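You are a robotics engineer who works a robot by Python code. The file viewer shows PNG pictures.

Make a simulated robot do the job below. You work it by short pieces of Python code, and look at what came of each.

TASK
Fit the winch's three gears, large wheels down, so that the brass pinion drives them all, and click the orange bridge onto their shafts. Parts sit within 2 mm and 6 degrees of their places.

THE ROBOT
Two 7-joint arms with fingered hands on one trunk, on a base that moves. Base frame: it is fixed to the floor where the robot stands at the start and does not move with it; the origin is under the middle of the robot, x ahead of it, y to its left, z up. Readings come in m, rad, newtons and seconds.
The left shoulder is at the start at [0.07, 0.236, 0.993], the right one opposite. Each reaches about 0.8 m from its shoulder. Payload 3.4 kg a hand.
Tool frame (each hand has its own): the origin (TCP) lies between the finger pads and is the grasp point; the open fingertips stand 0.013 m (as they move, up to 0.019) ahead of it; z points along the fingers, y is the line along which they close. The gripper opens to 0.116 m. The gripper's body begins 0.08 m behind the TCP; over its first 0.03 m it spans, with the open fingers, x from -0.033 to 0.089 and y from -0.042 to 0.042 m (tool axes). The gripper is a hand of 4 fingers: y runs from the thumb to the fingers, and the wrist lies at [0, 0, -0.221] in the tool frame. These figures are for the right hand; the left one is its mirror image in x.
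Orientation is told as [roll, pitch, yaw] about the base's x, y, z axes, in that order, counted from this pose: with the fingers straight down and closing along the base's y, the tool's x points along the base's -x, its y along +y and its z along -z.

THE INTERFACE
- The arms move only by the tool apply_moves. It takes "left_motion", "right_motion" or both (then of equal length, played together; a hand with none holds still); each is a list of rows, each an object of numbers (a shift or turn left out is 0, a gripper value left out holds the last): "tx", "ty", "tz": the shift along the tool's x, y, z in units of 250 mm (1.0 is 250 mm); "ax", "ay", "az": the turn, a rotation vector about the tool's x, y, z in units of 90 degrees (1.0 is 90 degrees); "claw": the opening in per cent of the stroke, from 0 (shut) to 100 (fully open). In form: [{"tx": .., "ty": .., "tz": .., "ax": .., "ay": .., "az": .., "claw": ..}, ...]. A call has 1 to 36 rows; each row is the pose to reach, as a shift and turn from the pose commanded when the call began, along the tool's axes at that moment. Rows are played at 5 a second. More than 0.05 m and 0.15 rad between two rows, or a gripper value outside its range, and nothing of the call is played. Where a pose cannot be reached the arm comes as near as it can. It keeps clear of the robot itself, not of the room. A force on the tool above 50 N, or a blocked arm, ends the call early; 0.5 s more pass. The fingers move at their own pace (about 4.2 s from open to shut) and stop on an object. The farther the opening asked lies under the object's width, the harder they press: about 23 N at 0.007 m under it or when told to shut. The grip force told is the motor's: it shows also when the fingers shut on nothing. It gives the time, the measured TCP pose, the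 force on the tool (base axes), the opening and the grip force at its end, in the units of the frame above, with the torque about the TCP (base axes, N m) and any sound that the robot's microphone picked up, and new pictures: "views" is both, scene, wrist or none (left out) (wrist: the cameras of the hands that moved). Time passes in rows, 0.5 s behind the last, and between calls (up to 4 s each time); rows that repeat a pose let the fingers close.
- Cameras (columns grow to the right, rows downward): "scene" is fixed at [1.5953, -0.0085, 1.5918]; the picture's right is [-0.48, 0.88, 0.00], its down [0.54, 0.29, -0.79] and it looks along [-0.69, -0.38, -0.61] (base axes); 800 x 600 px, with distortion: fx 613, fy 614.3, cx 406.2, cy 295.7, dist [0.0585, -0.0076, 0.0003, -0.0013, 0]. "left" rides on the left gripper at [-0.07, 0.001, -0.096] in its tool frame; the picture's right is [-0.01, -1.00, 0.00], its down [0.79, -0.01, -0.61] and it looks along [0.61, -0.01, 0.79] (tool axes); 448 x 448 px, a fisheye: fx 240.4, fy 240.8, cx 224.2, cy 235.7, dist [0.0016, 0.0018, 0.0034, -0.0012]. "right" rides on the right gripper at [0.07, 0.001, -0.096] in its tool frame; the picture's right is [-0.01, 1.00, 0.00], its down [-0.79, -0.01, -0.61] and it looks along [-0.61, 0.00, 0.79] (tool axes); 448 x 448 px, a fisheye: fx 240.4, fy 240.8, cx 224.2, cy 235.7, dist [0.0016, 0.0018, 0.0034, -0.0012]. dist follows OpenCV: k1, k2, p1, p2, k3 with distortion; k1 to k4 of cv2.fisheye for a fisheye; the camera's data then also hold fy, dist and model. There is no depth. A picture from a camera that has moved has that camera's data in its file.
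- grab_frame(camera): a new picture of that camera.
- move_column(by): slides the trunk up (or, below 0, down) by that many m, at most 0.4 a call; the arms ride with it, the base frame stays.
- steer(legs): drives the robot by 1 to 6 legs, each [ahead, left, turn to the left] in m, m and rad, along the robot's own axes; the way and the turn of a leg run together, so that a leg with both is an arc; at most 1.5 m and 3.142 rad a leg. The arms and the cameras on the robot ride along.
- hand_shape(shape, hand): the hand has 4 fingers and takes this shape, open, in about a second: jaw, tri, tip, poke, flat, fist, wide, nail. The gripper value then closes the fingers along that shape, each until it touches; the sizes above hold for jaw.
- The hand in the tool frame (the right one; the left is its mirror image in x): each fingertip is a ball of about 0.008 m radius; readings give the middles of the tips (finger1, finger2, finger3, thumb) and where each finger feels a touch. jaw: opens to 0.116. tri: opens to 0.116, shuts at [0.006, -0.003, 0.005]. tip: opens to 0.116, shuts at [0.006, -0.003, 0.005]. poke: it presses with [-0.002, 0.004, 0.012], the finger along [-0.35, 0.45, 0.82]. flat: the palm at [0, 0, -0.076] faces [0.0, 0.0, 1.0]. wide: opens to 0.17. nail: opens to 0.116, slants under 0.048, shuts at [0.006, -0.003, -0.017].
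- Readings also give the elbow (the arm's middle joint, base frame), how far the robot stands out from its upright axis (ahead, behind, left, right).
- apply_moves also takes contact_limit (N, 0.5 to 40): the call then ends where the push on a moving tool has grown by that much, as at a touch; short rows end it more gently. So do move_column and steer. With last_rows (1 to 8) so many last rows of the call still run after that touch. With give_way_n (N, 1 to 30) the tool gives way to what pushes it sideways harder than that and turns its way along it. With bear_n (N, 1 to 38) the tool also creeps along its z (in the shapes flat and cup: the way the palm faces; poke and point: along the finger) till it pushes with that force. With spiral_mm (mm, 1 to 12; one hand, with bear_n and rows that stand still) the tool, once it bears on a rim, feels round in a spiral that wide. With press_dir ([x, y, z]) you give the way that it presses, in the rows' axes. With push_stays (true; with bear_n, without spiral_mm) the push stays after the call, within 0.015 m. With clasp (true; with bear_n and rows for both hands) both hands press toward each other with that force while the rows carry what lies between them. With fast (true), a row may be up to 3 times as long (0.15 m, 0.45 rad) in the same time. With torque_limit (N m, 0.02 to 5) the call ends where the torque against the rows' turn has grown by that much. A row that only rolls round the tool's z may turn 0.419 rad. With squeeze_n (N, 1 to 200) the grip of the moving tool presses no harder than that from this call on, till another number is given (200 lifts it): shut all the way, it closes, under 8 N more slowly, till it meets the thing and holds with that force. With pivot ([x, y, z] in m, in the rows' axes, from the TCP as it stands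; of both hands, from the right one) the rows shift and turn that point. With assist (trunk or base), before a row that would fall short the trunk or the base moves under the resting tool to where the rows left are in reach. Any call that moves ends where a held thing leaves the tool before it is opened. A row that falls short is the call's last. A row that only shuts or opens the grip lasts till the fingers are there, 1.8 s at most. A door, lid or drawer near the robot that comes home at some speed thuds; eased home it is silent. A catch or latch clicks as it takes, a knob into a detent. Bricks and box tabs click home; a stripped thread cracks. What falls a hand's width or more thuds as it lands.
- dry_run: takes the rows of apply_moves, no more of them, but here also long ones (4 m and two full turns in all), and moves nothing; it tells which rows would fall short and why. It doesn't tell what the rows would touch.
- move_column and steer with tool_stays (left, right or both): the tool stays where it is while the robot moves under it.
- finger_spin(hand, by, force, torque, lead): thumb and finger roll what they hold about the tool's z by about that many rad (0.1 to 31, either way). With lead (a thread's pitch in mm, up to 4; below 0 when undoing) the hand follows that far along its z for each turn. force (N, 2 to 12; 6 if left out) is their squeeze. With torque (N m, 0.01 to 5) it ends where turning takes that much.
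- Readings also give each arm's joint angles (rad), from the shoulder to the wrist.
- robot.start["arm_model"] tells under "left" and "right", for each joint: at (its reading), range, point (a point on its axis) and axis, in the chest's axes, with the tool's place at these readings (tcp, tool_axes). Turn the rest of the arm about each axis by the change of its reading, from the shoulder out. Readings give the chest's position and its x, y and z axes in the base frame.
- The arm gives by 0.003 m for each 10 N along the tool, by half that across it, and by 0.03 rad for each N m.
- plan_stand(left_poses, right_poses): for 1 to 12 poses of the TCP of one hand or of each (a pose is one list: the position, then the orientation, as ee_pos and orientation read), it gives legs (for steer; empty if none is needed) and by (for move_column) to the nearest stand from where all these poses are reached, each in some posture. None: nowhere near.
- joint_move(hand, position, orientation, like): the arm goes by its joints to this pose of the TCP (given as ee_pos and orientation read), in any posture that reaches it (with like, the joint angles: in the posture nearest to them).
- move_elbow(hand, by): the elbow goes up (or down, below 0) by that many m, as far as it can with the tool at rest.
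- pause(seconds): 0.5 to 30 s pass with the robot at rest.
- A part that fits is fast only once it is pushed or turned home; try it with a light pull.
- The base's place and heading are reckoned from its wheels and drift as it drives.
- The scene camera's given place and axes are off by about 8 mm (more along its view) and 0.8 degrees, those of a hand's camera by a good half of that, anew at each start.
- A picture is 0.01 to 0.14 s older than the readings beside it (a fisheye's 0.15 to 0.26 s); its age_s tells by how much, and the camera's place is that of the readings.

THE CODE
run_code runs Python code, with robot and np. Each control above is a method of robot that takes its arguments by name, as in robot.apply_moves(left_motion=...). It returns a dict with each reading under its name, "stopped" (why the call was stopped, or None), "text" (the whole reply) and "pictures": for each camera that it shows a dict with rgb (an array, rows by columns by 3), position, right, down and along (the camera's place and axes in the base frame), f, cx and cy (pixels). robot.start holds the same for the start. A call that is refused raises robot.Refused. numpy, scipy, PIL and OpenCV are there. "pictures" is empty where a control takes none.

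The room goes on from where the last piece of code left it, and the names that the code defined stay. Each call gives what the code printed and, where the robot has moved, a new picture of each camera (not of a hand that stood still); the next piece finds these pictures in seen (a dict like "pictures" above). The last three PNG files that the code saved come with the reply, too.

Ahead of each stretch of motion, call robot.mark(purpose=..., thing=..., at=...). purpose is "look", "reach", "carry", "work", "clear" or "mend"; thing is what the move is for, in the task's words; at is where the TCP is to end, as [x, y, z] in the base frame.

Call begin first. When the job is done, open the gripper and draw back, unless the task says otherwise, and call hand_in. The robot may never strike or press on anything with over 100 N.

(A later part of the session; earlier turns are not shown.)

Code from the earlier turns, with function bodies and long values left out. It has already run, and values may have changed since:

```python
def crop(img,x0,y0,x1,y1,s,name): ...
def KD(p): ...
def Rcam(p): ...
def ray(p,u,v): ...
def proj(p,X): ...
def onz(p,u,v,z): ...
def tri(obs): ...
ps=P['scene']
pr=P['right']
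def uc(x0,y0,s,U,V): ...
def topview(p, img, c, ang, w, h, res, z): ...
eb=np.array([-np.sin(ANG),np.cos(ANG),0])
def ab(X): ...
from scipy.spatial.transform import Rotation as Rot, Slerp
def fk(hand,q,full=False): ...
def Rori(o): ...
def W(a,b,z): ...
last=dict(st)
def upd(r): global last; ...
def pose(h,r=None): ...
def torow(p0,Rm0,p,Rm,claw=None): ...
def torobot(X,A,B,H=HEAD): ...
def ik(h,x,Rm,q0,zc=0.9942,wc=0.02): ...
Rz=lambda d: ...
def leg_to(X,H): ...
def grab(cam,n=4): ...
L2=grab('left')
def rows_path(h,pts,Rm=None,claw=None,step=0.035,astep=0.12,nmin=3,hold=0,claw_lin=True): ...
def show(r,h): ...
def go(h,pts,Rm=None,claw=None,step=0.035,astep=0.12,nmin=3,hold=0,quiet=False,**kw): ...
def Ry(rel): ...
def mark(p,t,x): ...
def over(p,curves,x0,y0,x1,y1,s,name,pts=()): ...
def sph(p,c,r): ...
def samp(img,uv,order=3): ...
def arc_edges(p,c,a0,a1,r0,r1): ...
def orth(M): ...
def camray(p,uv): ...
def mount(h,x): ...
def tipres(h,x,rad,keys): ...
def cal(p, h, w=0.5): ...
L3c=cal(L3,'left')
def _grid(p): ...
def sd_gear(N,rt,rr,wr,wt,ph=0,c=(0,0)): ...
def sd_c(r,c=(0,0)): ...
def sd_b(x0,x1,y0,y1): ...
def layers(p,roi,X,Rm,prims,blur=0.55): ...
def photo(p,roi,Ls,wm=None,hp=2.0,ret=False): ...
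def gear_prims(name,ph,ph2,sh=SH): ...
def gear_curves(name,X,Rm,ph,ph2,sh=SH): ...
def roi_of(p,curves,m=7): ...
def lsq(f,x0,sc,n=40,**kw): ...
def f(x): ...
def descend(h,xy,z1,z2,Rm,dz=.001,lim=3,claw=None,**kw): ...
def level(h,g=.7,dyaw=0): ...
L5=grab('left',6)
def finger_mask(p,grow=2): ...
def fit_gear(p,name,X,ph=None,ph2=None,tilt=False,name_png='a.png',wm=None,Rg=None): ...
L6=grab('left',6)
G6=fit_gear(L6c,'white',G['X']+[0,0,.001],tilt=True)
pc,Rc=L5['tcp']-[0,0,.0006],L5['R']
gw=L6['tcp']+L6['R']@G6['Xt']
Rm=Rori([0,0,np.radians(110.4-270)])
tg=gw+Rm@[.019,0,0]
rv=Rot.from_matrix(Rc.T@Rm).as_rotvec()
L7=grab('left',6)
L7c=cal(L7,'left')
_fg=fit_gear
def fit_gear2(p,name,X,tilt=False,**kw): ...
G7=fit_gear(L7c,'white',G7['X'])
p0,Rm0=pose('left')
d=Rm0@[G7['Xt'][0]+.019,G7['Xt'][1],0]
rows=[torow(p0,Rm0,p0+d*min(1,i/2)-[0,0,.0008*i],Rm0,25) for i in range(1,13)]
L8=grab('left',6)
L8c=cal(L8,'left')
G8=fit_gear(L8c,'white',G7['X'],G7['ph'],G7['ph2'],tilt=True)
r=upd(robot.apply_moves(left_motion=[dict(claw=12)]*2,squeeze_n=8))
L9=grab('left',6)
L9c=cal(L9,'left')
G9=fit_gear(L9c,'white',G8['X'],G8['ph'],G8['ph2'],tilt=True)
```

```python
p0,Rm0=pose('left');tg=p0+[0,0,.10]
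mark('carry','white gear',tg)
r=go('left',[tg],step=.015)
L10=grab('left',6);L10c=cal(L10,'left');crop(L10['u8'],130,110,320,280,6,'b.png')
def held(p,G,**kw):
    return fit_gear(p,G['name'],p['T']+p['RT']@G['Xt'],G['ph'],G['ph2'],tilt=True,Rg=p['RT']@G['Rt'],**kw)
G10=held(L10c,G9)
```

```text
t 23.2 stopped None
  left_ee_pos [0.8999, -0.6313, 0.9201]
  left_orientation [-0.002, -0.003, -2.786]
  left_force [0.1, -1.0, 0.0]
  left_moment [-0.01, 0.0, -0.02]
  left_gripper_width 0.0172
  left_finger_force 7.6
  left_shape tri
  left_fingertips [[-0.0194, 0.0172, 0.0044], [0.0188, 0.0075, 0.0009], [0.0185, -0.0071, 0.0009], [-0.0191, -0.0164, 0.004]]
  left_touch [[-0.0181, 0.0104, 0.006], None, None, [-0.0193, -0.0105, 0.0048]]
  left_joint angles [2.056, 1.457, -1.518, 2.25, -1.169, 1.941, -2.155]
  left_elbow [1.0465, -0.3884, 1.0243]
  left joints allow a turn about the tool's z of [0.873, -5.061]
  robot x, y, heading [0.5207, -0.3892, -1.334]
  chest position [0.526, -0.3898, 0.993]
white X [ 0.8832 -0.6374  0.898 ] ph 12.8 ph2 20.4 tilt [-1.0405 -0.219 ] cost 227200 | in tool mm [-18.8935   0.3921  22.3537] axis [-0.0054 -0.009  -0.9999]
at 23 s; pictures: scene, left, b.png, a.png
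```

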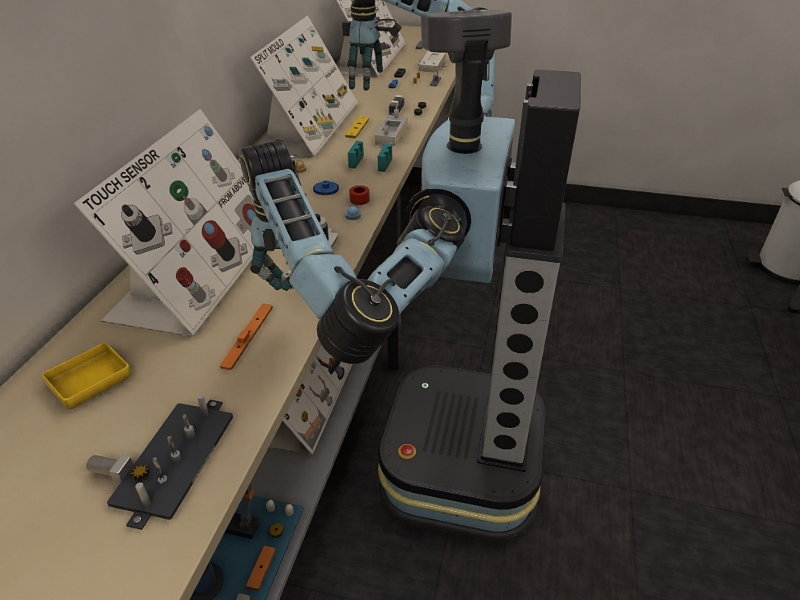

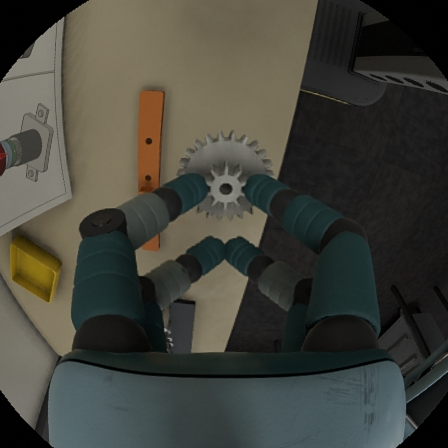

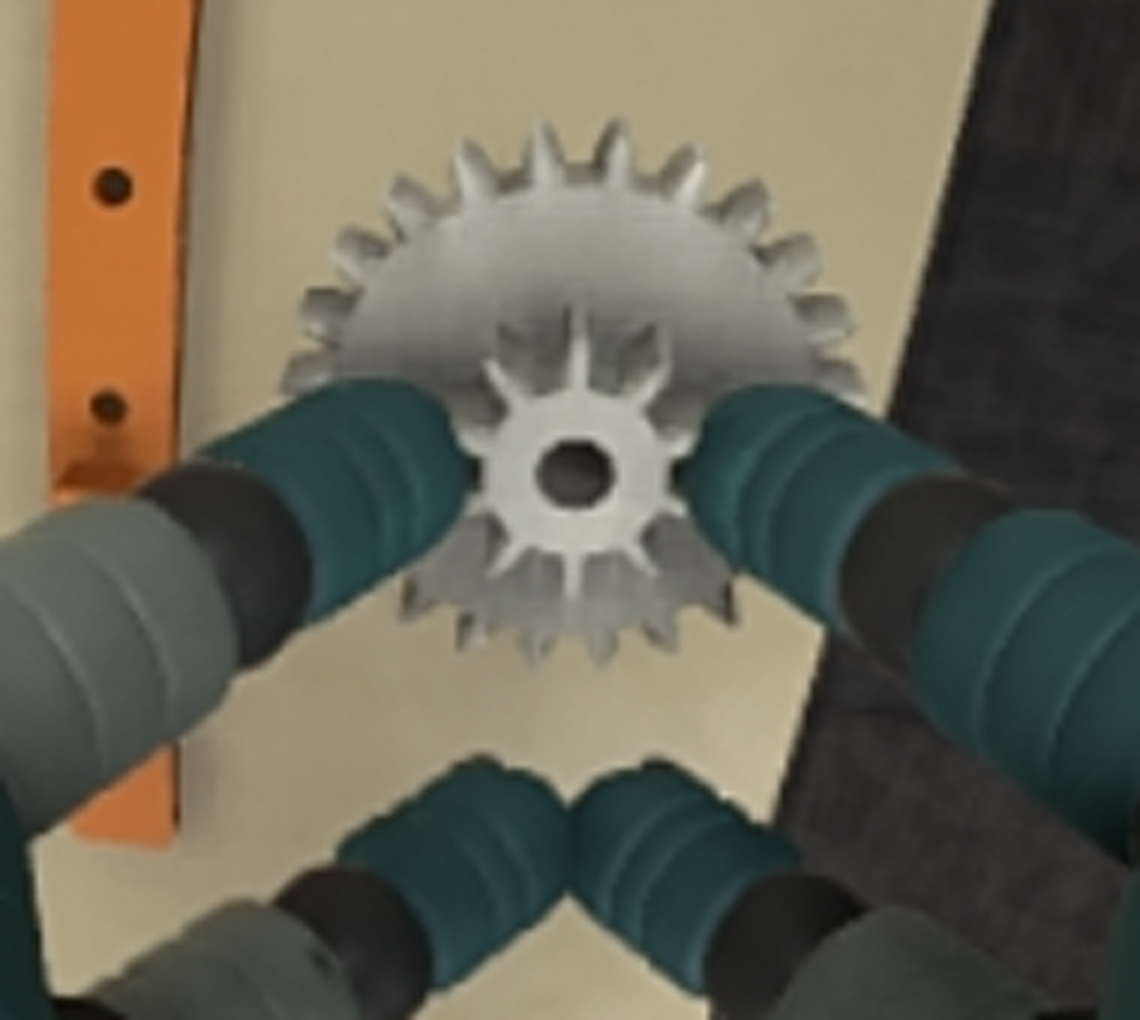

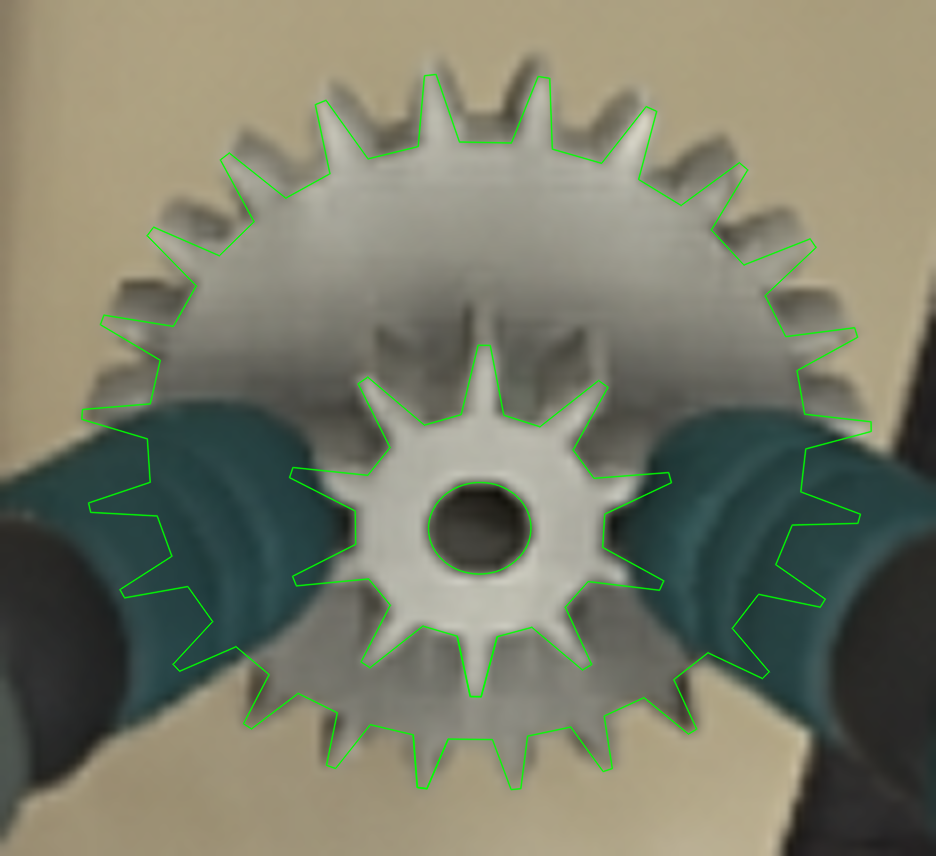

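```python
L2c=cal(L2,'left')
X=onz(L2c,*uc(0,0,2,722,157),.818)-[0,0,.018]
Gr=fit_gear2(L2c,'red',X)
gr=np.array([.444,-1.0075,.8])
hd=last['robot x, y, heading']
def rob(X):
    x,y,h=last['robot x, y, heading'];c,s=np.cos(h),np.sin(h);d=np.array(X)-[x,y,0];return np.array([c*d[0]+s*d[1],-s*d[0]+c*d[1],d[2]])
def unrob(X):
    x,y,h=last['robot x, y, heading'];c,s=np.cos(h),np.sin(h);return np.array([x+c*X[0]-s*X[1],y+s*X[0]+c*X[1],X[2]])
def gapyaw(ph2,want):   # yaw (rad) nearest to want that puts the closing axis in tooth gaps
    y=ph2+np.pi/10-np.pi/2;return want+(y-want+np.pi/10)%(np.pi/5)-np.pi/10
yw=gapyaw(Gr['ph2'],hd[2]-np.radians(45));Rm=Rori([0,0,yw]);print('rel yaw',np.degrees(yw-hd[2]))
tg=gr-Rm@[.019,0,0];tg[2]=.93;print(tg,rob(tg))
p0,Rm0=pose('right')
print(robot.dry_run(right_motion=[torow(p0,Rm0,tg,Rm),torow(p0,Rm0,tg-[0,0,.11],Rm)])['text'])
q0=np.array(last['right_joint angles'])
for tgt in (tg,tg+[0,0,.05]+eb*.07):
    q1,e,el=ik('right',rob(tgt),Rori([0,0,yw-hd[2]]),[1.9,.5,-1.7,.8,1.8,-1.8,0]);print(q1,e,el)
    for u in np.linspace(0,1,9):
        T,A,pts=fk('right',q0+(q1-q0)*u,True);print(ab(unrob(T+[.0035,0,.9942])),np.degrees(np.arccos(-A[2,2].clip(-1,1))).round(),ab(unrob(pts[3]+[.0035,0,.9942])))
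```

```text
red X [ 0.4486 -0.9998  0.7971] ph 7.8 ph2 25.9 tilt [] cost 80741 | in tool mm [-100.6927 -217.7576  297.051 ] axis [ 0.0007  0.0011 -1.    ]
red X [ 0.4477 -1.0001  0.7955] ph 7.8 ph2 25.5 tilt [] cost 80435 | in tool mm [-100.7776 -218.6817  298.6927] axis [ 0.0007  0.0011 -1.    ]
rel yaw -42.09460344261913
[ 0.4349 -1.0242  0.93  ] [ 0.5972 -0.2323  0.93  ]
right hand would fall short: row 1, 2 (row 1: joint 1, 2 at its end (1 is at the shoulder); short by 0.029 m and 0.07 rad; another posture of the arm reaches the last pose; with assist the robot looks for a place from which the rows are in reach)
right fingertips at the last pose, as now bent (base frame): [[0.501, -1.038, 0.814], [0.482, -1.071, 0.814], [0.366, -1.008, 0.814], [0.384, -0.975, 0.814]]
[ 1.9321  0.4426 -1.741   0.8584  1.8291 -1.7753 -0.4217] 7.452060681839231e-06 [ 0.3153 -0.326   1.0826]
[ 0.0008 -0.86    1.0527] 0.0 [-0.0691 -0.593   1.1447]
[-0.0603 -0.8586  1.021 ] 14.0 [-0.0966 -0.5729  1.0911]
[-0.087  -0.8733  0.9681] 26.0 [-0.1112 -0.5798  1.0344]
[-0.0749 -0.908   0.9132] 35.0 [-0.1117 -0.6121  0.9872]
[-0.0304 -0.9547  0.8728] 40.0 [-0.0983 -0.6622  0.96  ]
[ 0.0309 -1.0011  0.854 ] 39.0 [-0.0721 -0.719   0.9585]
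[ 0.09   -1.0402  0.8561] 32.0 [-0.0349 -0.7702  0.9827]
[ 0.1305 -1.0732  0.879 ] 18.0 [ 0.0105 -0.8055  1.0271]
[ 0.1454 -1.1032  0.93  ] 0.0 [ 0.0613 -0.8183  1.0826]
[ 2.1435  0.651  -1.8145  1.2586  1.97   -1.8168 -0.2346] 8.378092807299387e-06 [ 0.2718 -0.378   1.1167]
[ 0.0008 -0.86    1.0527] 0.0 [-0.0691 -0.593   1.1447]
[-0.0487 -0.8514  1.026 ] 12.0 [-0.094  -0.5688  1.0974]
[-0.0661 -0.8603  0.985 ] 23.0 [-0.109  -0.5707  1.0465]
[-0.0505 -0.8882  0.9463] 31.0 [-0.1131 -0.5974  1.0046]
[-0.0087 -0.9267  0.9221] 36.0 [-0.1062 -0.6416  0.9819]
[ 0.0467 -0.9641  0.916 ] 35.0 [-0.0887 -0.6923  0.9843]
[ 0.0999 -0.9934  0.9243] 28.0 [-0.0621 -0.7374  1.0116]
[ 0.136  -1.0152  0.9443] 16.0 [-0.0283 -0.7666  1.0587]
[ 0.1454 -1.0332  0.98  ] 0.0 [ 0.0108 -0.7731  1.1167]
at 23 s; pictures: scene, a.png
```

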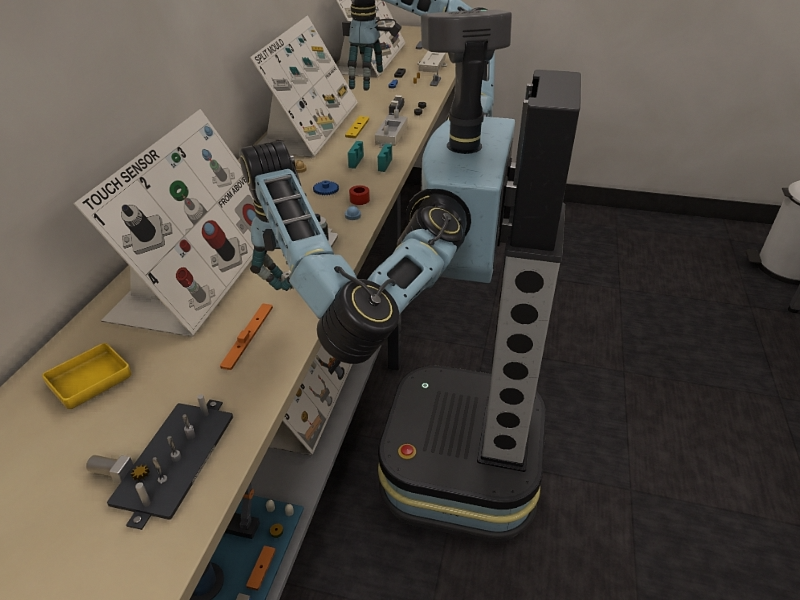

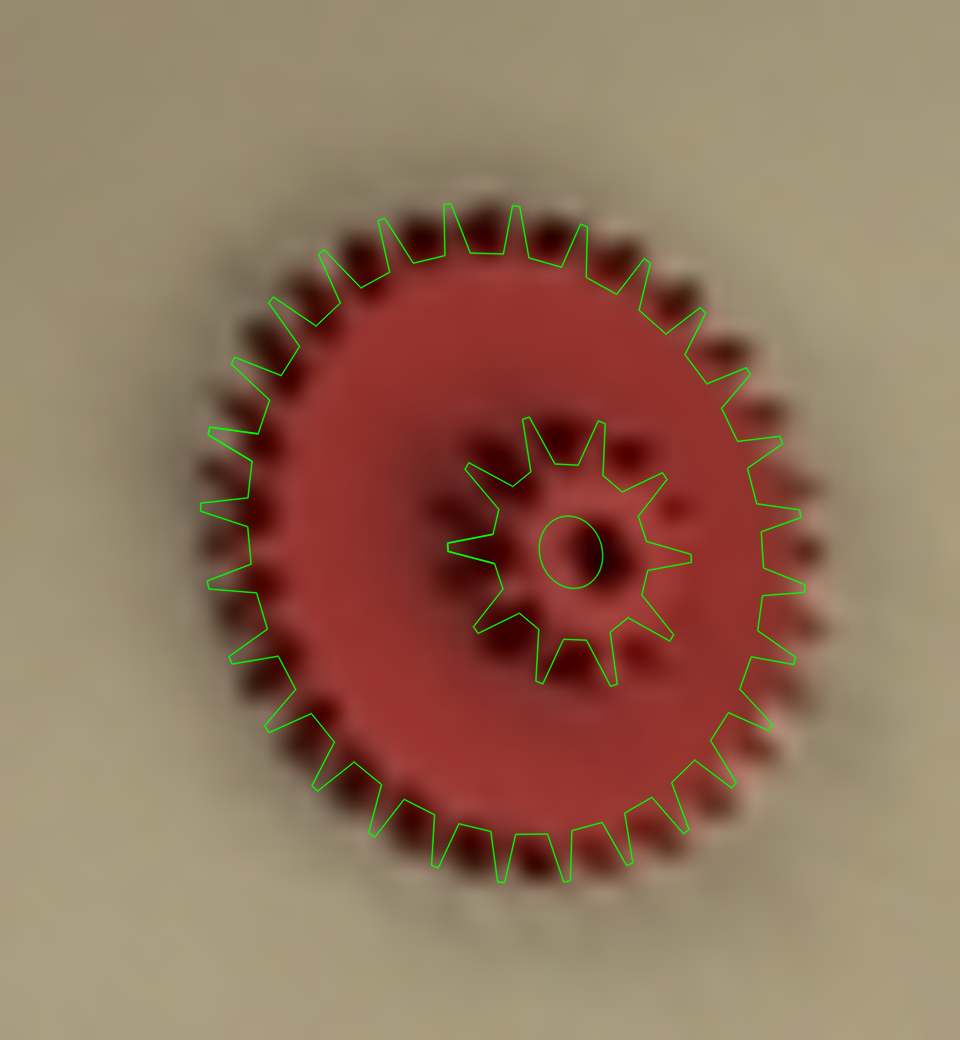

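```python
mark('reach','red gear',[tg[0],tg[1],.821])
r=upd(robot.hand_shape(shape='tri',hand='right'))
t1=tg+eb*.08;t1[2]=1.02
q1,e,el=ik('right',rob(t1),Rori([0,0,yw-hd[2]]),[2.1,.6,-1.8,1.2,1.9,-1.8,0]);print(q1,e,el)
print(np.array([ab(unrob(fk('right',q0+(q1-q0)*u)[0]+[.0035,0,.9942])) for u in np.linspace(0,1,9)]))
r=upd(robot.joint_move(hand='right',position=[float(v) for v in t1],orientation=[0.,0.,float(yw)],like=[float(v) for v in q1]));show(r,'right')
p0,Rm0=pose('right')
print(robot.dry_run(right_motion=[torow(p0,Rm0,tg,Rm),torow(p0,Rm0,tg-[0,0,.11],Rm)])['text'])
```

```text
[ 2.2301  0.6153 -1.8379  1.1951  2.0268 -1.8834 -0.2563] 1.0432617202598845e-05 [ 0.2648 -0.3696  1.136 ]
[[ 0.0008 -0.86    1.0527]
 [-0.0493 -0.8496  1.0283]
 [-0.0661 -0.858   0.9894]
 [-0.0494 -0.8865  0.9539]
 [-0.0064 -0.9256  0.9346]
 [ 0.0495 -0.9626  0.9345]
 [ 0.1022 -0.9905  0.9493]
 [ 0.1371 -1.0098  0.9763]
 [ 0.1454 -1.0232  1.02  ]]
t 28.6 stopped None
  right_ee_pos [0.4132, -0.9468, 1.0204]
  right_orientation [0.0, -0.001, -2.068]
  right_force [0.2, 0.8, -0.5]
  right_moment [0.02, 0.0, 0.0]
  right_gripper_width 0.1157
  right_finger_force 0.1
  right_shape tri
  right_fingertips [[0.0187, 0.0668, 0.005], [-0.0198, 0.0664, 0.0053], [-0.0184, -0.0664, 0.0048], [0.0187, -0.0661, 0.0046]]
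  right_joint angles [2.253, 0.63, -1.857, 1.213, 2.037, -1.878, -0.257]
  right_elbow [0.2202, -0.7321, 1.1376]
  robot x, y, heading [0.5207, -0.3892, -1.334]
  chest position [0.5253, -0.3921, 0.9941]
every row is in reach
right fingertips at the last pose, as now bent (base frame): [[0.502, -1.039, 0.815], [0.484, -1.073, 0.814], [0.368, -1.009, 0.814], [0.386, -0.976, 0.815]]
at 29 s; pictures: scene, right
```

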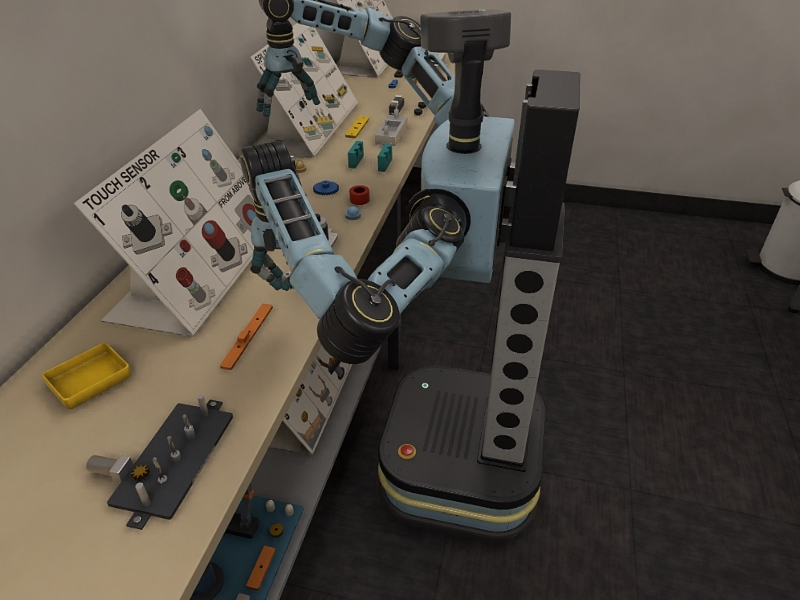

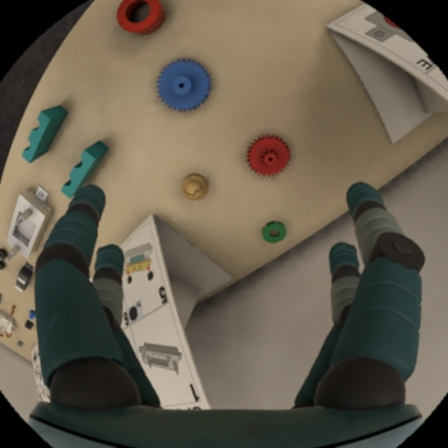

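```python
R2=grab('right',6);R2c=cal(R2,'right')
gr=onz(R2c,269.5,158,.818);print(gr, onz(R2c,181.5,85.5,.822))
tg=gr-Rm@[.019,0,0];tg[2]=.85
mark('reach','red gear',[tg[0],tg[1],.821])
r=go('right',[tg+[0,0,.05],tg],Rm,claw=28,step=.02)
R3=grab('right',6);R3c=cal(R3,'right');crop(R3['u8'],130,90,320,290,5,'b.png')
Gr=fit_gear2(R3c,'red',gr-[0,0,.018])
```

```text
[ 0.4463 -1.0028  0.818 ] [ 0.3993 -0.8716  0.822 ]
t 31.8 stopped None
  right_ee_pos [0.4374, -1.0194, 0.849]
  right_orientation [0.0, 0.002, -2.071]
  right_force [0.2, 0.8, 0.4]
  right_moment [-0.02, -0.01, 0.01]
  right_gripper_width 0.0322
  right_finger_force 0.1
  right_shape tri
  right_fingertips [[0.0198, 0.0241, 0.0048], [-0.0185, 0.024, 0.0058], [-0.0191, -0.0244, 0.0051], [0.0188, -0.0234, 0.0052]]
  right_joint angles [1.923, 0.534, -1.951, 1.079, 1.927, -1.546, -0.349]
  right_elbow [0.2564, -0.7709, 1.068]
  right joints allow a turn about the tool's z of [3.491, -2.618]
  robot x, y, heading [0.5207, -0.3892, -1.334]
  chest position [0.5255, -0.3924, 0.9939]
red X [ 0.4484 -1.0027  0.7997] ph 7.1 ph2 24.6 tilt [] cost 167841 | in tool mm [20.69    2.144  49.3275] axis [ 0.0019 -0.0003 -1.    ]
red X [ 0.4479 -1.0035  0.7977] ph 0.7 ph2 6.9 tilt [] cost 95038 | in tool mm [19.7582  2.1895 51.3877] axis [ 0.0019 -0.0003 -1.    ]
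at 32 s; pictures: scene, right, b.png, a.png
```

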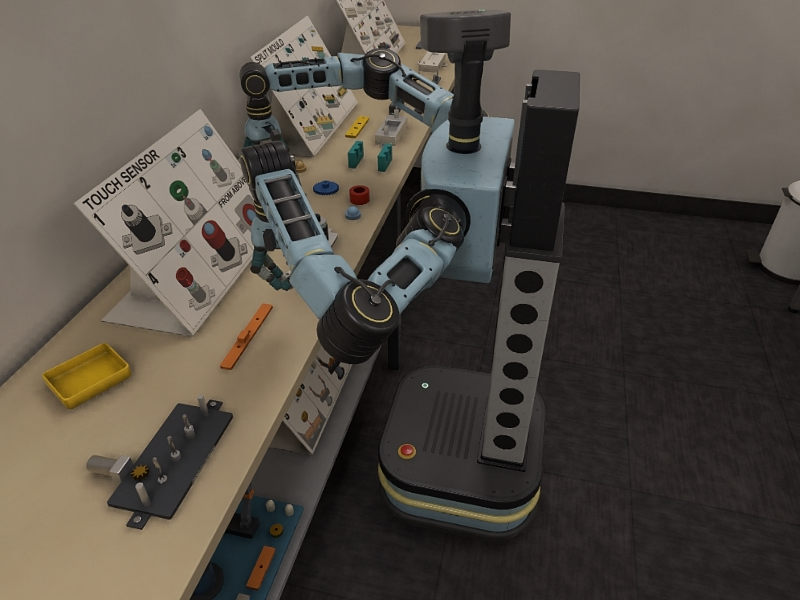

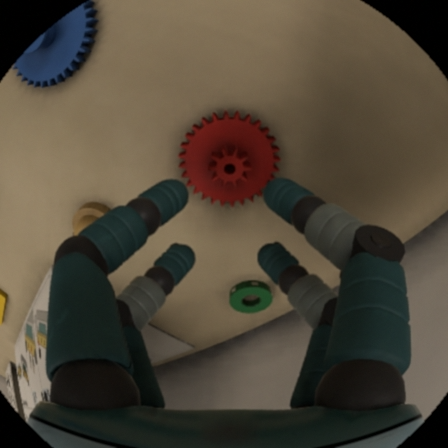

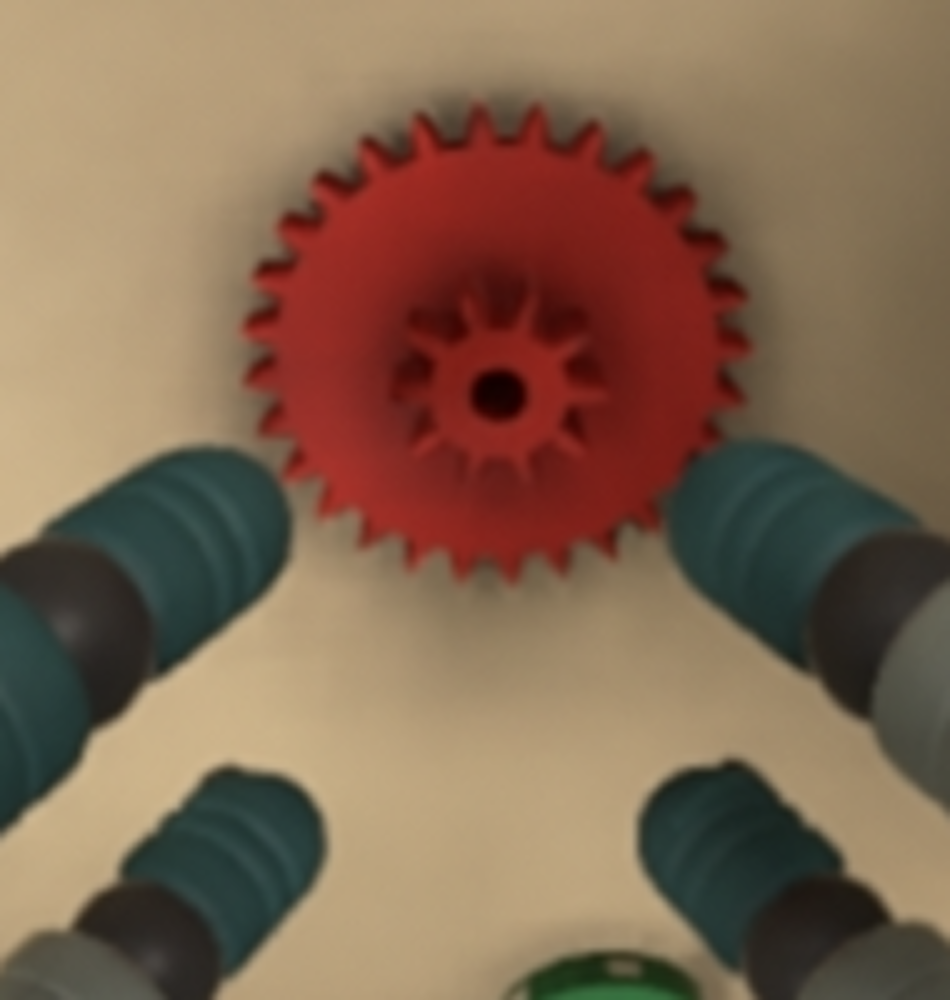

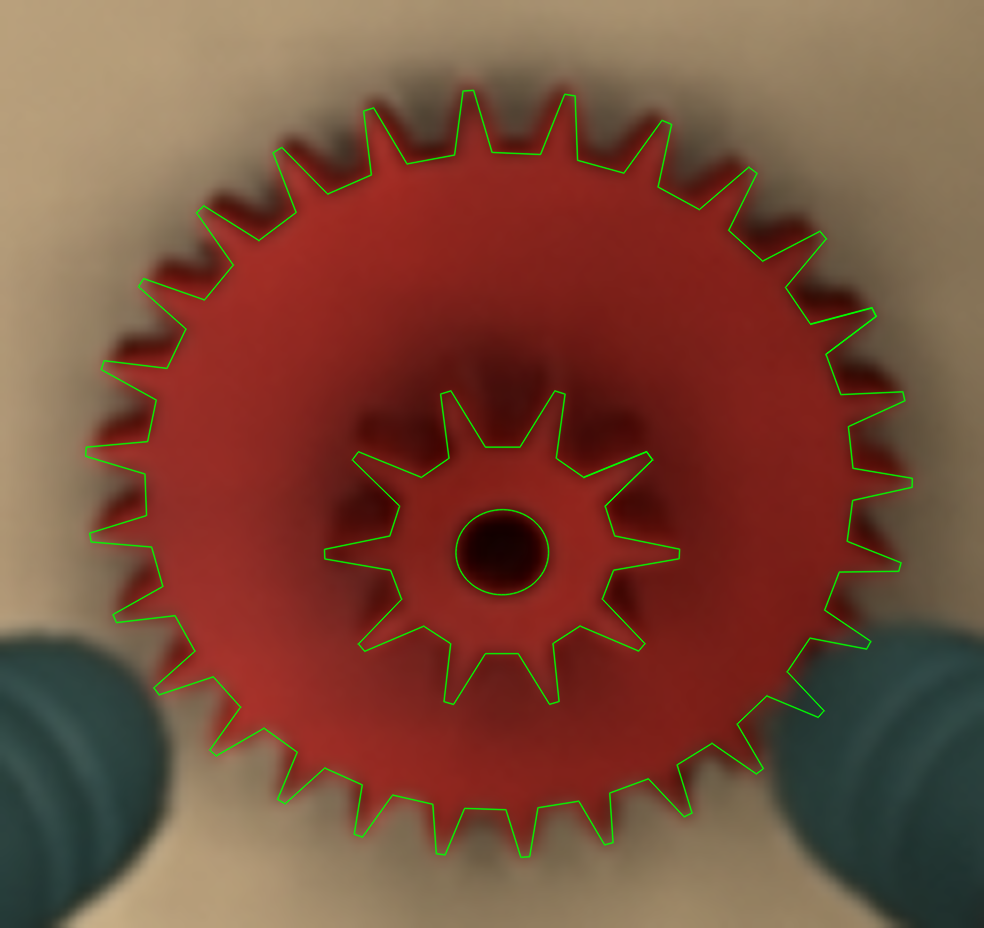

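```python
p0,Rm0=pose('right');gr=p0+Rm0@Gr['Xt']
yw=gapyaw(Gr['ph2'],hd[2]-np.radians(30));Rm=Rori([0,0,yw]);print(np.degrees(yw-hd[2]))
tg=gr-Rm@[.0187,0,0]
mark('reach','red gear',[tg[0],tg[1],.821])
r=descend('right',tg,.826,.815,Rm,dz=.0008,lim=1.5,claw=25)
R4=grab('right',6);R4c=cal(R4,'right');crop(R4['u8'],130,110,320,290,5,'b.png')
Gr4=fit_gear(R4c,'red',Gr['X'],Gr['ph'],Gr['ph2'],tilt=True)
```

```text
-24.665966907637326
t 34.9 stopped stopped in row 12 (right hand): the force on the tool changed by as much as was asked; the commanded pose now lies on the row's line, as far along as the tool got
  right_ee_pos [0.4456, -1.0208, 0.8219]
  right_orientation [-0.001, 0.0, -1.768]
  right_force [0.5, -0.3, 0.2]
  right_moment [0.04, -0.03, -0.02]
  right_gripper_width 0.0296
  right_finger_force 0.0
  right_shape tri
  right_fingertips [[0.0195, 0.0222, 0.0047], [-0.0193, 0.0221, 0.004], [-0.0188, -0.0214, 0.0053], [0.0192, -0.0223, 0.0036]]
  right_touch [[0.0183, 0.0241, 0.0139], None, None, None]
  right_joint angles [1.852, 0.522, -1.918, 1.075, 1.88, -1.511, -0.634]
  right_elbow [0.2601, -0.7796, 1.0517]
  right joints allow a turn about the tool's z of [3.665, -2.269]
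  robot x, y, heading [0.5207, -0.3892, -1.334]
  chest position [0.5255, -0.3922, 0.9938]
  stopped in row 12 (right hand) the force on the tool changed by as much as was asked; the commanded pose now lies on the row's line, as far along as the tool got
red X [ 0.4475 -1.0033  0.7991] ph 0.7 ph2 7.1 tilt [-0.6486  0.3756] cost 126732 | in tool mm [18.8476 -0.7678 22.1801] axis [ 0.0122  0.0032 -0.9999]
at 35 s; pictures: scene, right, b.png, a.png
```

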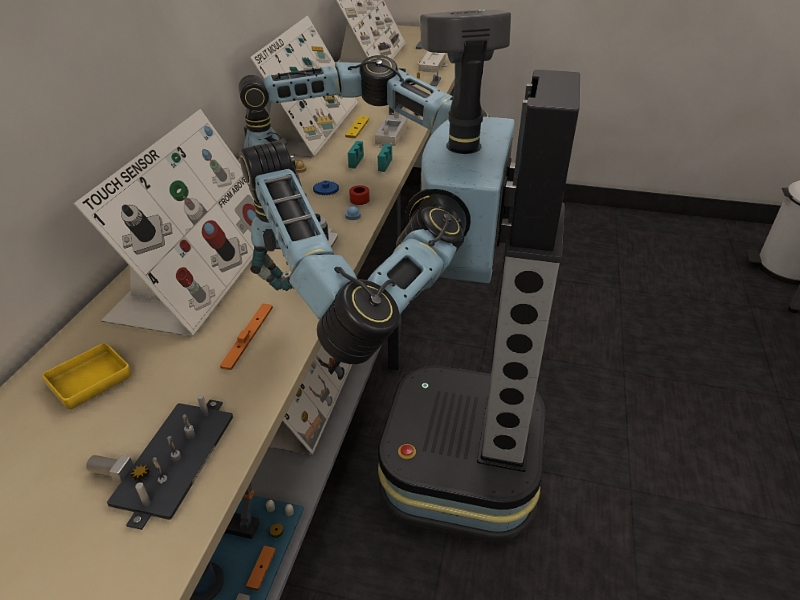

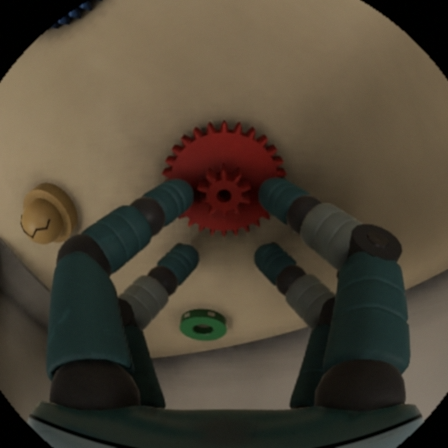

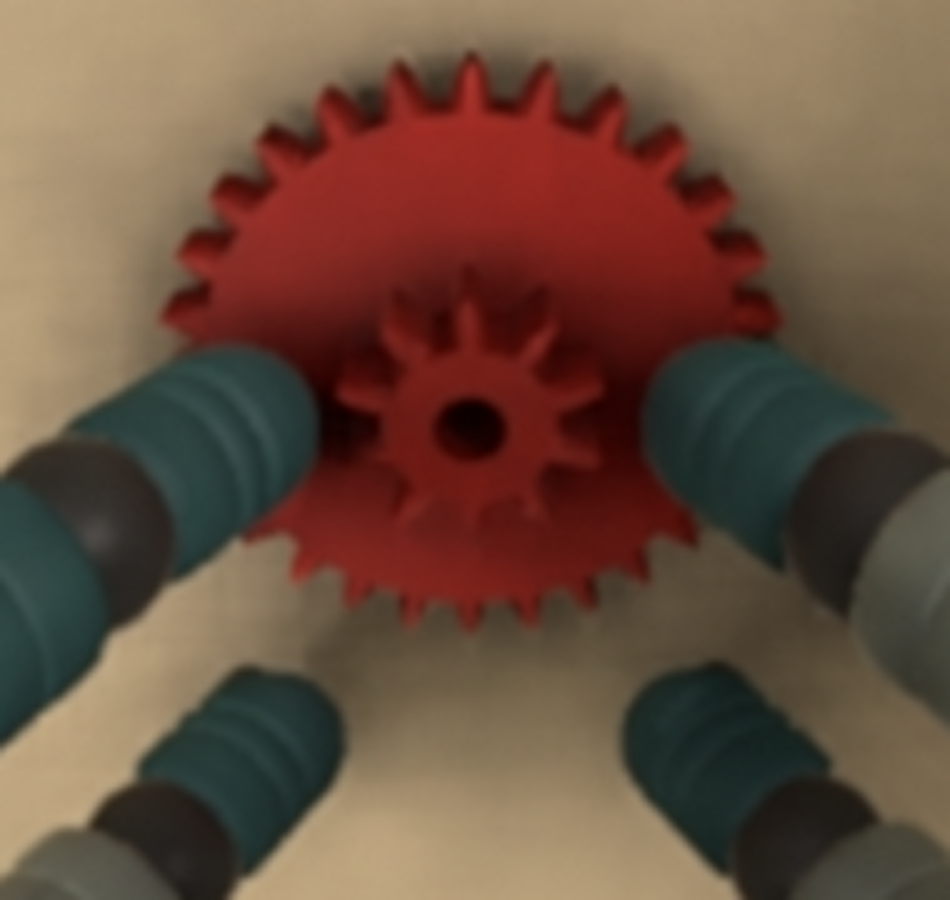

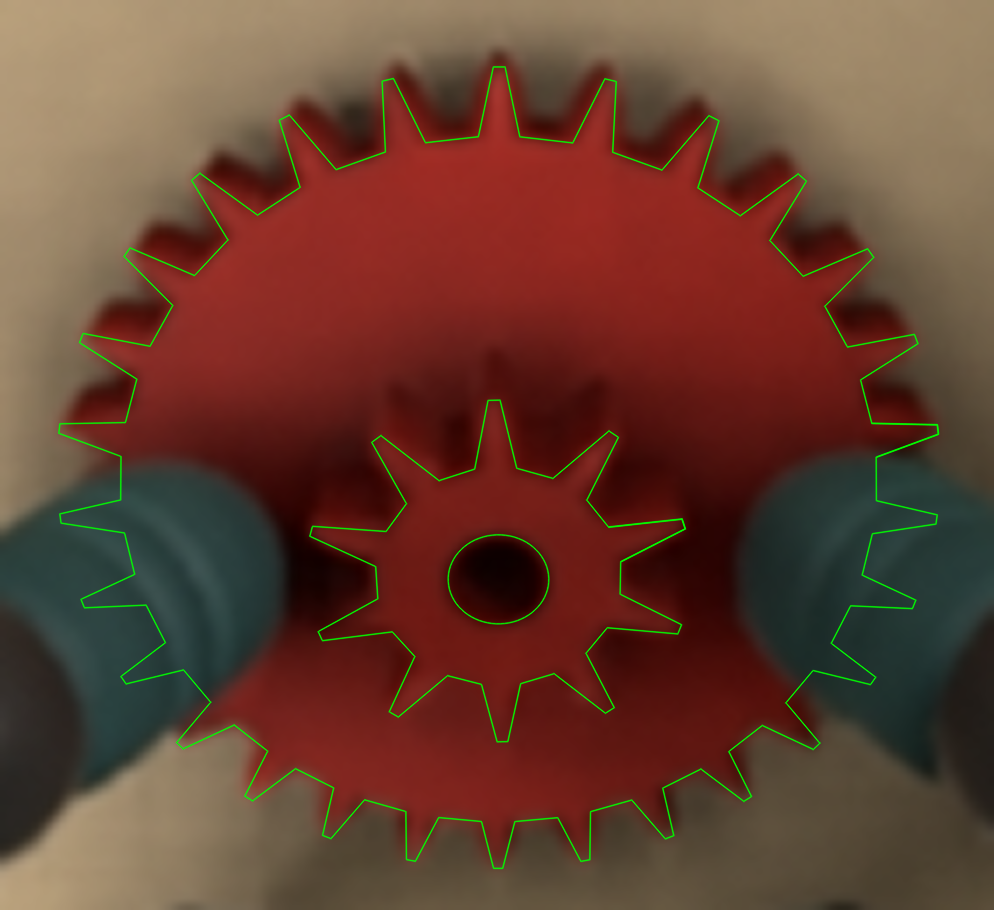

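```python
r=upd(robot.apply_moves(right_motion=[dict(claw=12,tz=.0004/.25)]*2,squeeze_n=8));print(r['right_gripper_width'],r['right_finger_force'],r['right_touch'],r['right_force'])
print('sensor top',tri([(L2c,*uc(60,155,4,629,170)),(L3c,*(24,205))])[0], [ab(onz(ps,317,215,z)) for z in (.86,.88,.9)],ab(onz(ps,319,242,.805)))
if 0.015<r['right_gripper_width']<0.022:
    p0,Rm0=pose('right');tg=unrob([.40,-.21,.945])
    mark('carry','red gear',tg)
    r=go('right',[p0+[0,0,.10],tg],Ry(-30),step=.022)
    R5=grab('right',6);R5c=cal(R5,'right');Gr5=held(R5c,Gr4)
print('bench end',ab(onz(pr,224,392,.8)),'table',[ab(onz(pr,u,v,.75)) for u,v in((231,374),(300,364))],'bar',ab(onz(pr,214,272,0)),ab(onz(pr,212,360,0)))
```

```text
0.0179 8.1 [[0.0186, 0.0114, 0.005], None, None, [0.0173, -0.0118, 0.0048]] [1.0, 0.1, -0.8]
sensor top [ 0.7258 -0.7474  0.9971] [array([ 0.3633, -0.9238,  0.86  ]), array([ 0.3953, -0.9104,  0.88  ]), array([ 0.4274, -0.8971,  0.9   ])] [ 0.3923 -0.9137  0.805 ]
t 40.0 stopped None
  right_ee_pos [0.4093, -0.8284, 0.9444]
  right_orientation [0.001, -0.008, -1.852]
  right_force [-0.3, -0.2, 0.2]
  right_moment [-0.03, -0.02, -0.03]
  right_gripper_width 0.0164
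  right_finger_force 8.5
  right_shape tri
  right_fingertips [[0.0188, 0.0157, 0.0056], [-0.02, 0.0068, 0.001], [-0.0196, -0.0068, 0.0003], [0.0193, -0.0165, 0.0048]]
  right_touch [[0.0176, 0.0106, 0.0055], None, None, [0.018, -0.0112, 0.0051]]
  right_joint angles [2.269, 0.981, -1.812, 1.965, 2.047, -1.742, -0.072]
  right_elbow [0.1409, -0.6977, 1.1007]
  right joints allow a turn about the tool's z of [3.316, -2.967]
  robot x, y, heading [0.5207, -0.3892, -1.334]
  chest position [0.525, -0.3916, 0.994]
red X [ 0.4131 -0.8105  0.9206] ph 0.3 ph2 6.4 tilt [0.9067 0.67  ] cost 283856 | in tool mm [18.7405 -0.3268 22.8363] axis [ 0.0003  0.0188 -0.9998]
bench end [ 1.37   -0.7936  0.8   ] table [array([ 1.2407, -0.7229,  0.75  ]), array([ 1.2501, -0.406 ,  0.75  ])] bar [ 1.2951 -0.8426  0.    ] [ 2.7183 -1.3259  0.    ]
at 40 s; pictures: scene, right, a.png
```

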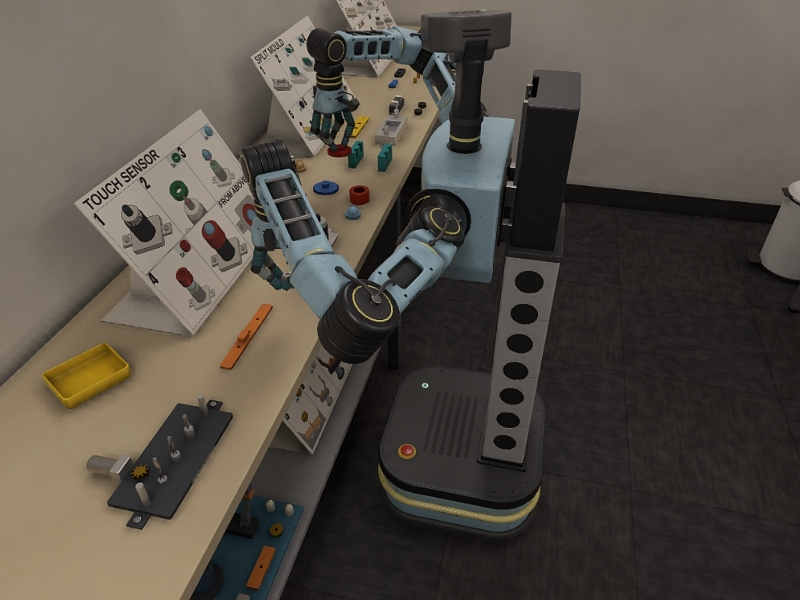

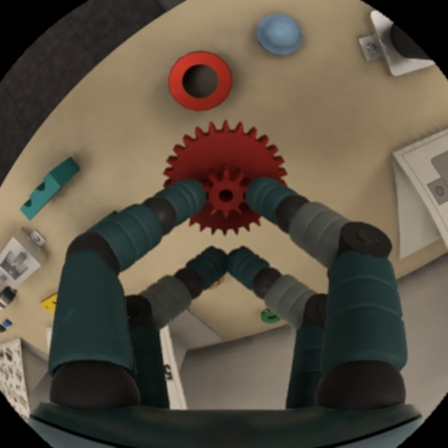

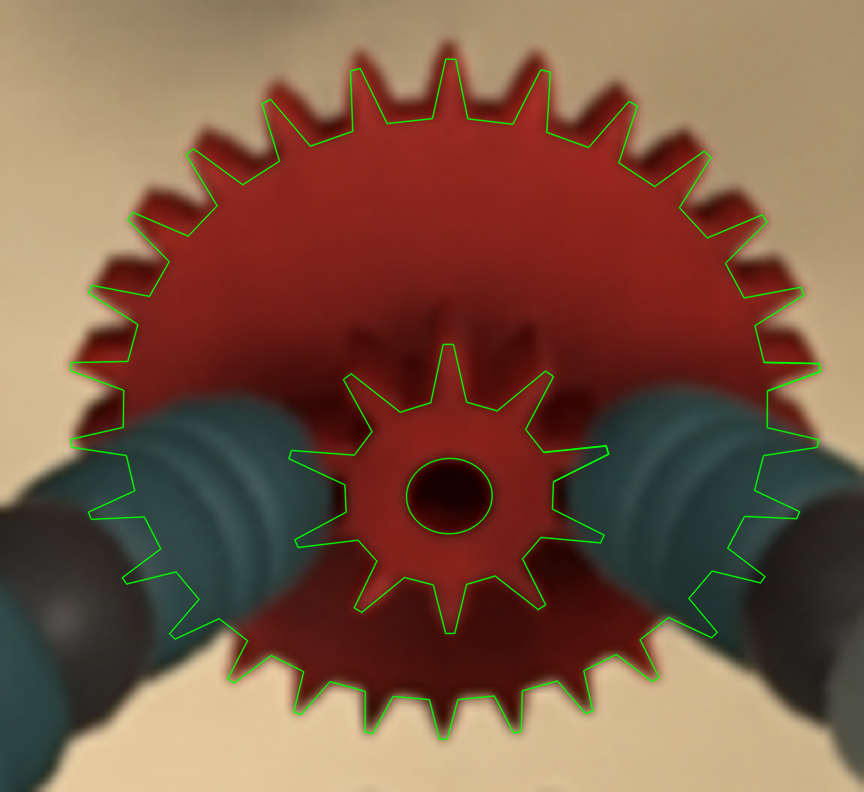

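```python
c2=onz(L3c,*uc(150,290,10,190,210),.806);c1=onz(L3c,*uc(150,290,10,775,240),.806);print(rob(c1),rob(c2),rob(G10['X']))
ed=[rob(onz(L2c,u,v,.8)) for u,v in((20,224.5),(130,226),(300,231),(430,237))];print(np.array(ed))
dy=rob((c1+c2)/2)[1]+.142-rob(G10['X'])[1]+.03;print(dy)
mark('carry','white gear',unrob(rob(pose('left')[0])+[0,dy,0]))
r=upd(robot.steer(legs=[[0,float(dy),0]]));print(r['text'])
```

```text
[0.3376 0.5436 0.806 ] [0.4339 0.5412 0.806 ] [0.3263 0.2942 0.898 ]
[[ 0.2665  0.5378  0.8   ]
 [ 0.2627  0.1986  0.8   ]
 [ 0.2573 -0.1616  0.8   ]
 [ 0.2494 -0.5777  0.8   ]]
0.4201624194126158
time_s: 42.7
left_ee_pos: [1.3078, -0.5298, 0.9214]
left_orientation: [-0.002, -0.001, -2.786]
left_force: [-0.5, 0.7, -0.3]
left_moment: [0.02, -0.01, 0.01]
left_gripper_width: 0.0176
left_finger_force: 8.1
left_shape: tri
left_fingertips: [[-0.0194, 0.0172, 0.0044], [0.0188, 0.0075, 0.0009], [0.0185, -0.0071, 0.0009], [-0.0191, -0.0164, 0.004]]
left_touch: [[-0.0177, 0.0128, 0.0048], -, -, [-0.0178, -0.0107, 0.0042]]
left_joint angles: [2.087, 1.459, -1.546, 2.251, -1.166, 1.939, -2.155]
left_elbow: [1.451, -0.2896, 1.0262]
right_ee_pos: [0.8154, -0.7282, 0.9444]
right_orientation: [-0.001, -0.003, -1.852]
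right_force: [0.6, -0.1, -0.2]
right_moment: [0.0, -0.01, 0.01]
right_gripper_width: 0.0163
right_finger_force: 7.8
right_shape: tri
right_fingertips: [[0.0188, 0.0157, 0.0056], [-0.02, 0.0068, 0.001], [-0.0196, -0.0068, 0.0003], [0.019, -0.0169, 0.0045]]
right_touch: [[0.0177, 0.0112, 0.0055], -, -, [0.0176, -0.0125, 0.0044]]
right_joint angles: [2.267, 0.983, -1.812, 1.963, 2.049, -1.745, -0.073]
right_elbow: [0.5482, -0.5968, 1.1036]
trunk travel left (down, up): [-0.5, 0.44]
robot x, y, heading: [0.9323, -0.2906, -1.329]
stands out: [0.449, 0.263, 0.569, 0.518]
chest position: [0.9325, -0.292, 0.9939]
chest axes: [[0.2375, -0.9714, -0.0019], [0.9714, 0.2375, 0.0007], [-0.0003, -0.0021, 1.0]]
at 43 s; pictures: scene, right, left
```

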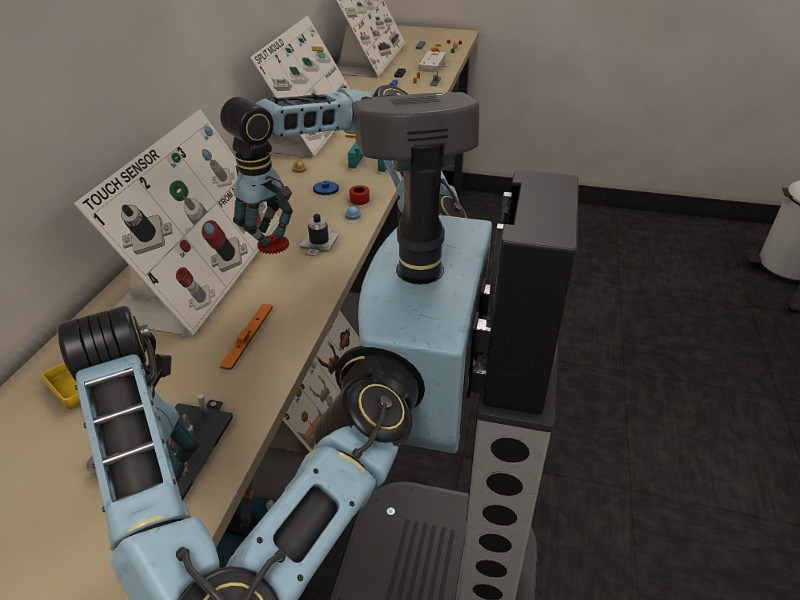

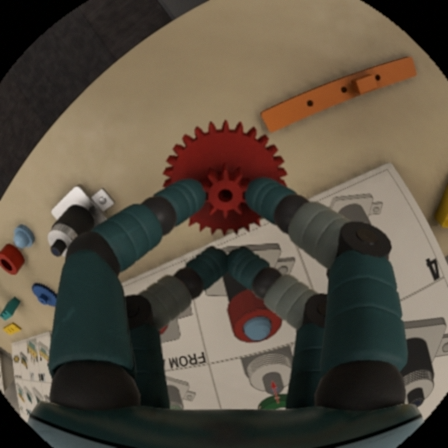

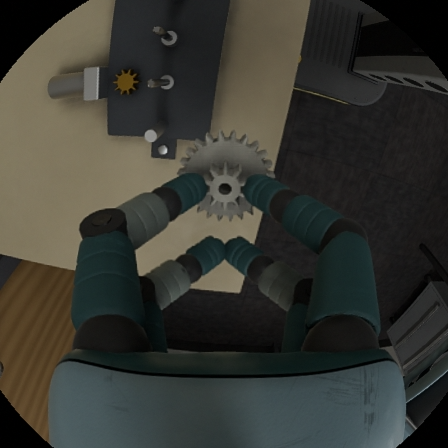

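```python
L11=grab('left',8);L11c=cal(L11,'left')
G11=held(L11c,G10,name_png=None)
L11c['u8']=np.clip(255*(L11['img']/200)**.7,0,255).astype(np.uint8)
crop(L11c['u8'],75,0,235,165,7,'a.png')
```

```text
white X [ 1.2899 -0.5356  0.8994] ph 12.9 ph2 20.6 tilt [2.3539 0.543 ] cost 331814 | in tool mm [-18.9312   0.0736  22.1342] axis [-0.0108  0.0328 -0.9994]
at 43 s; pictures: a.png
```

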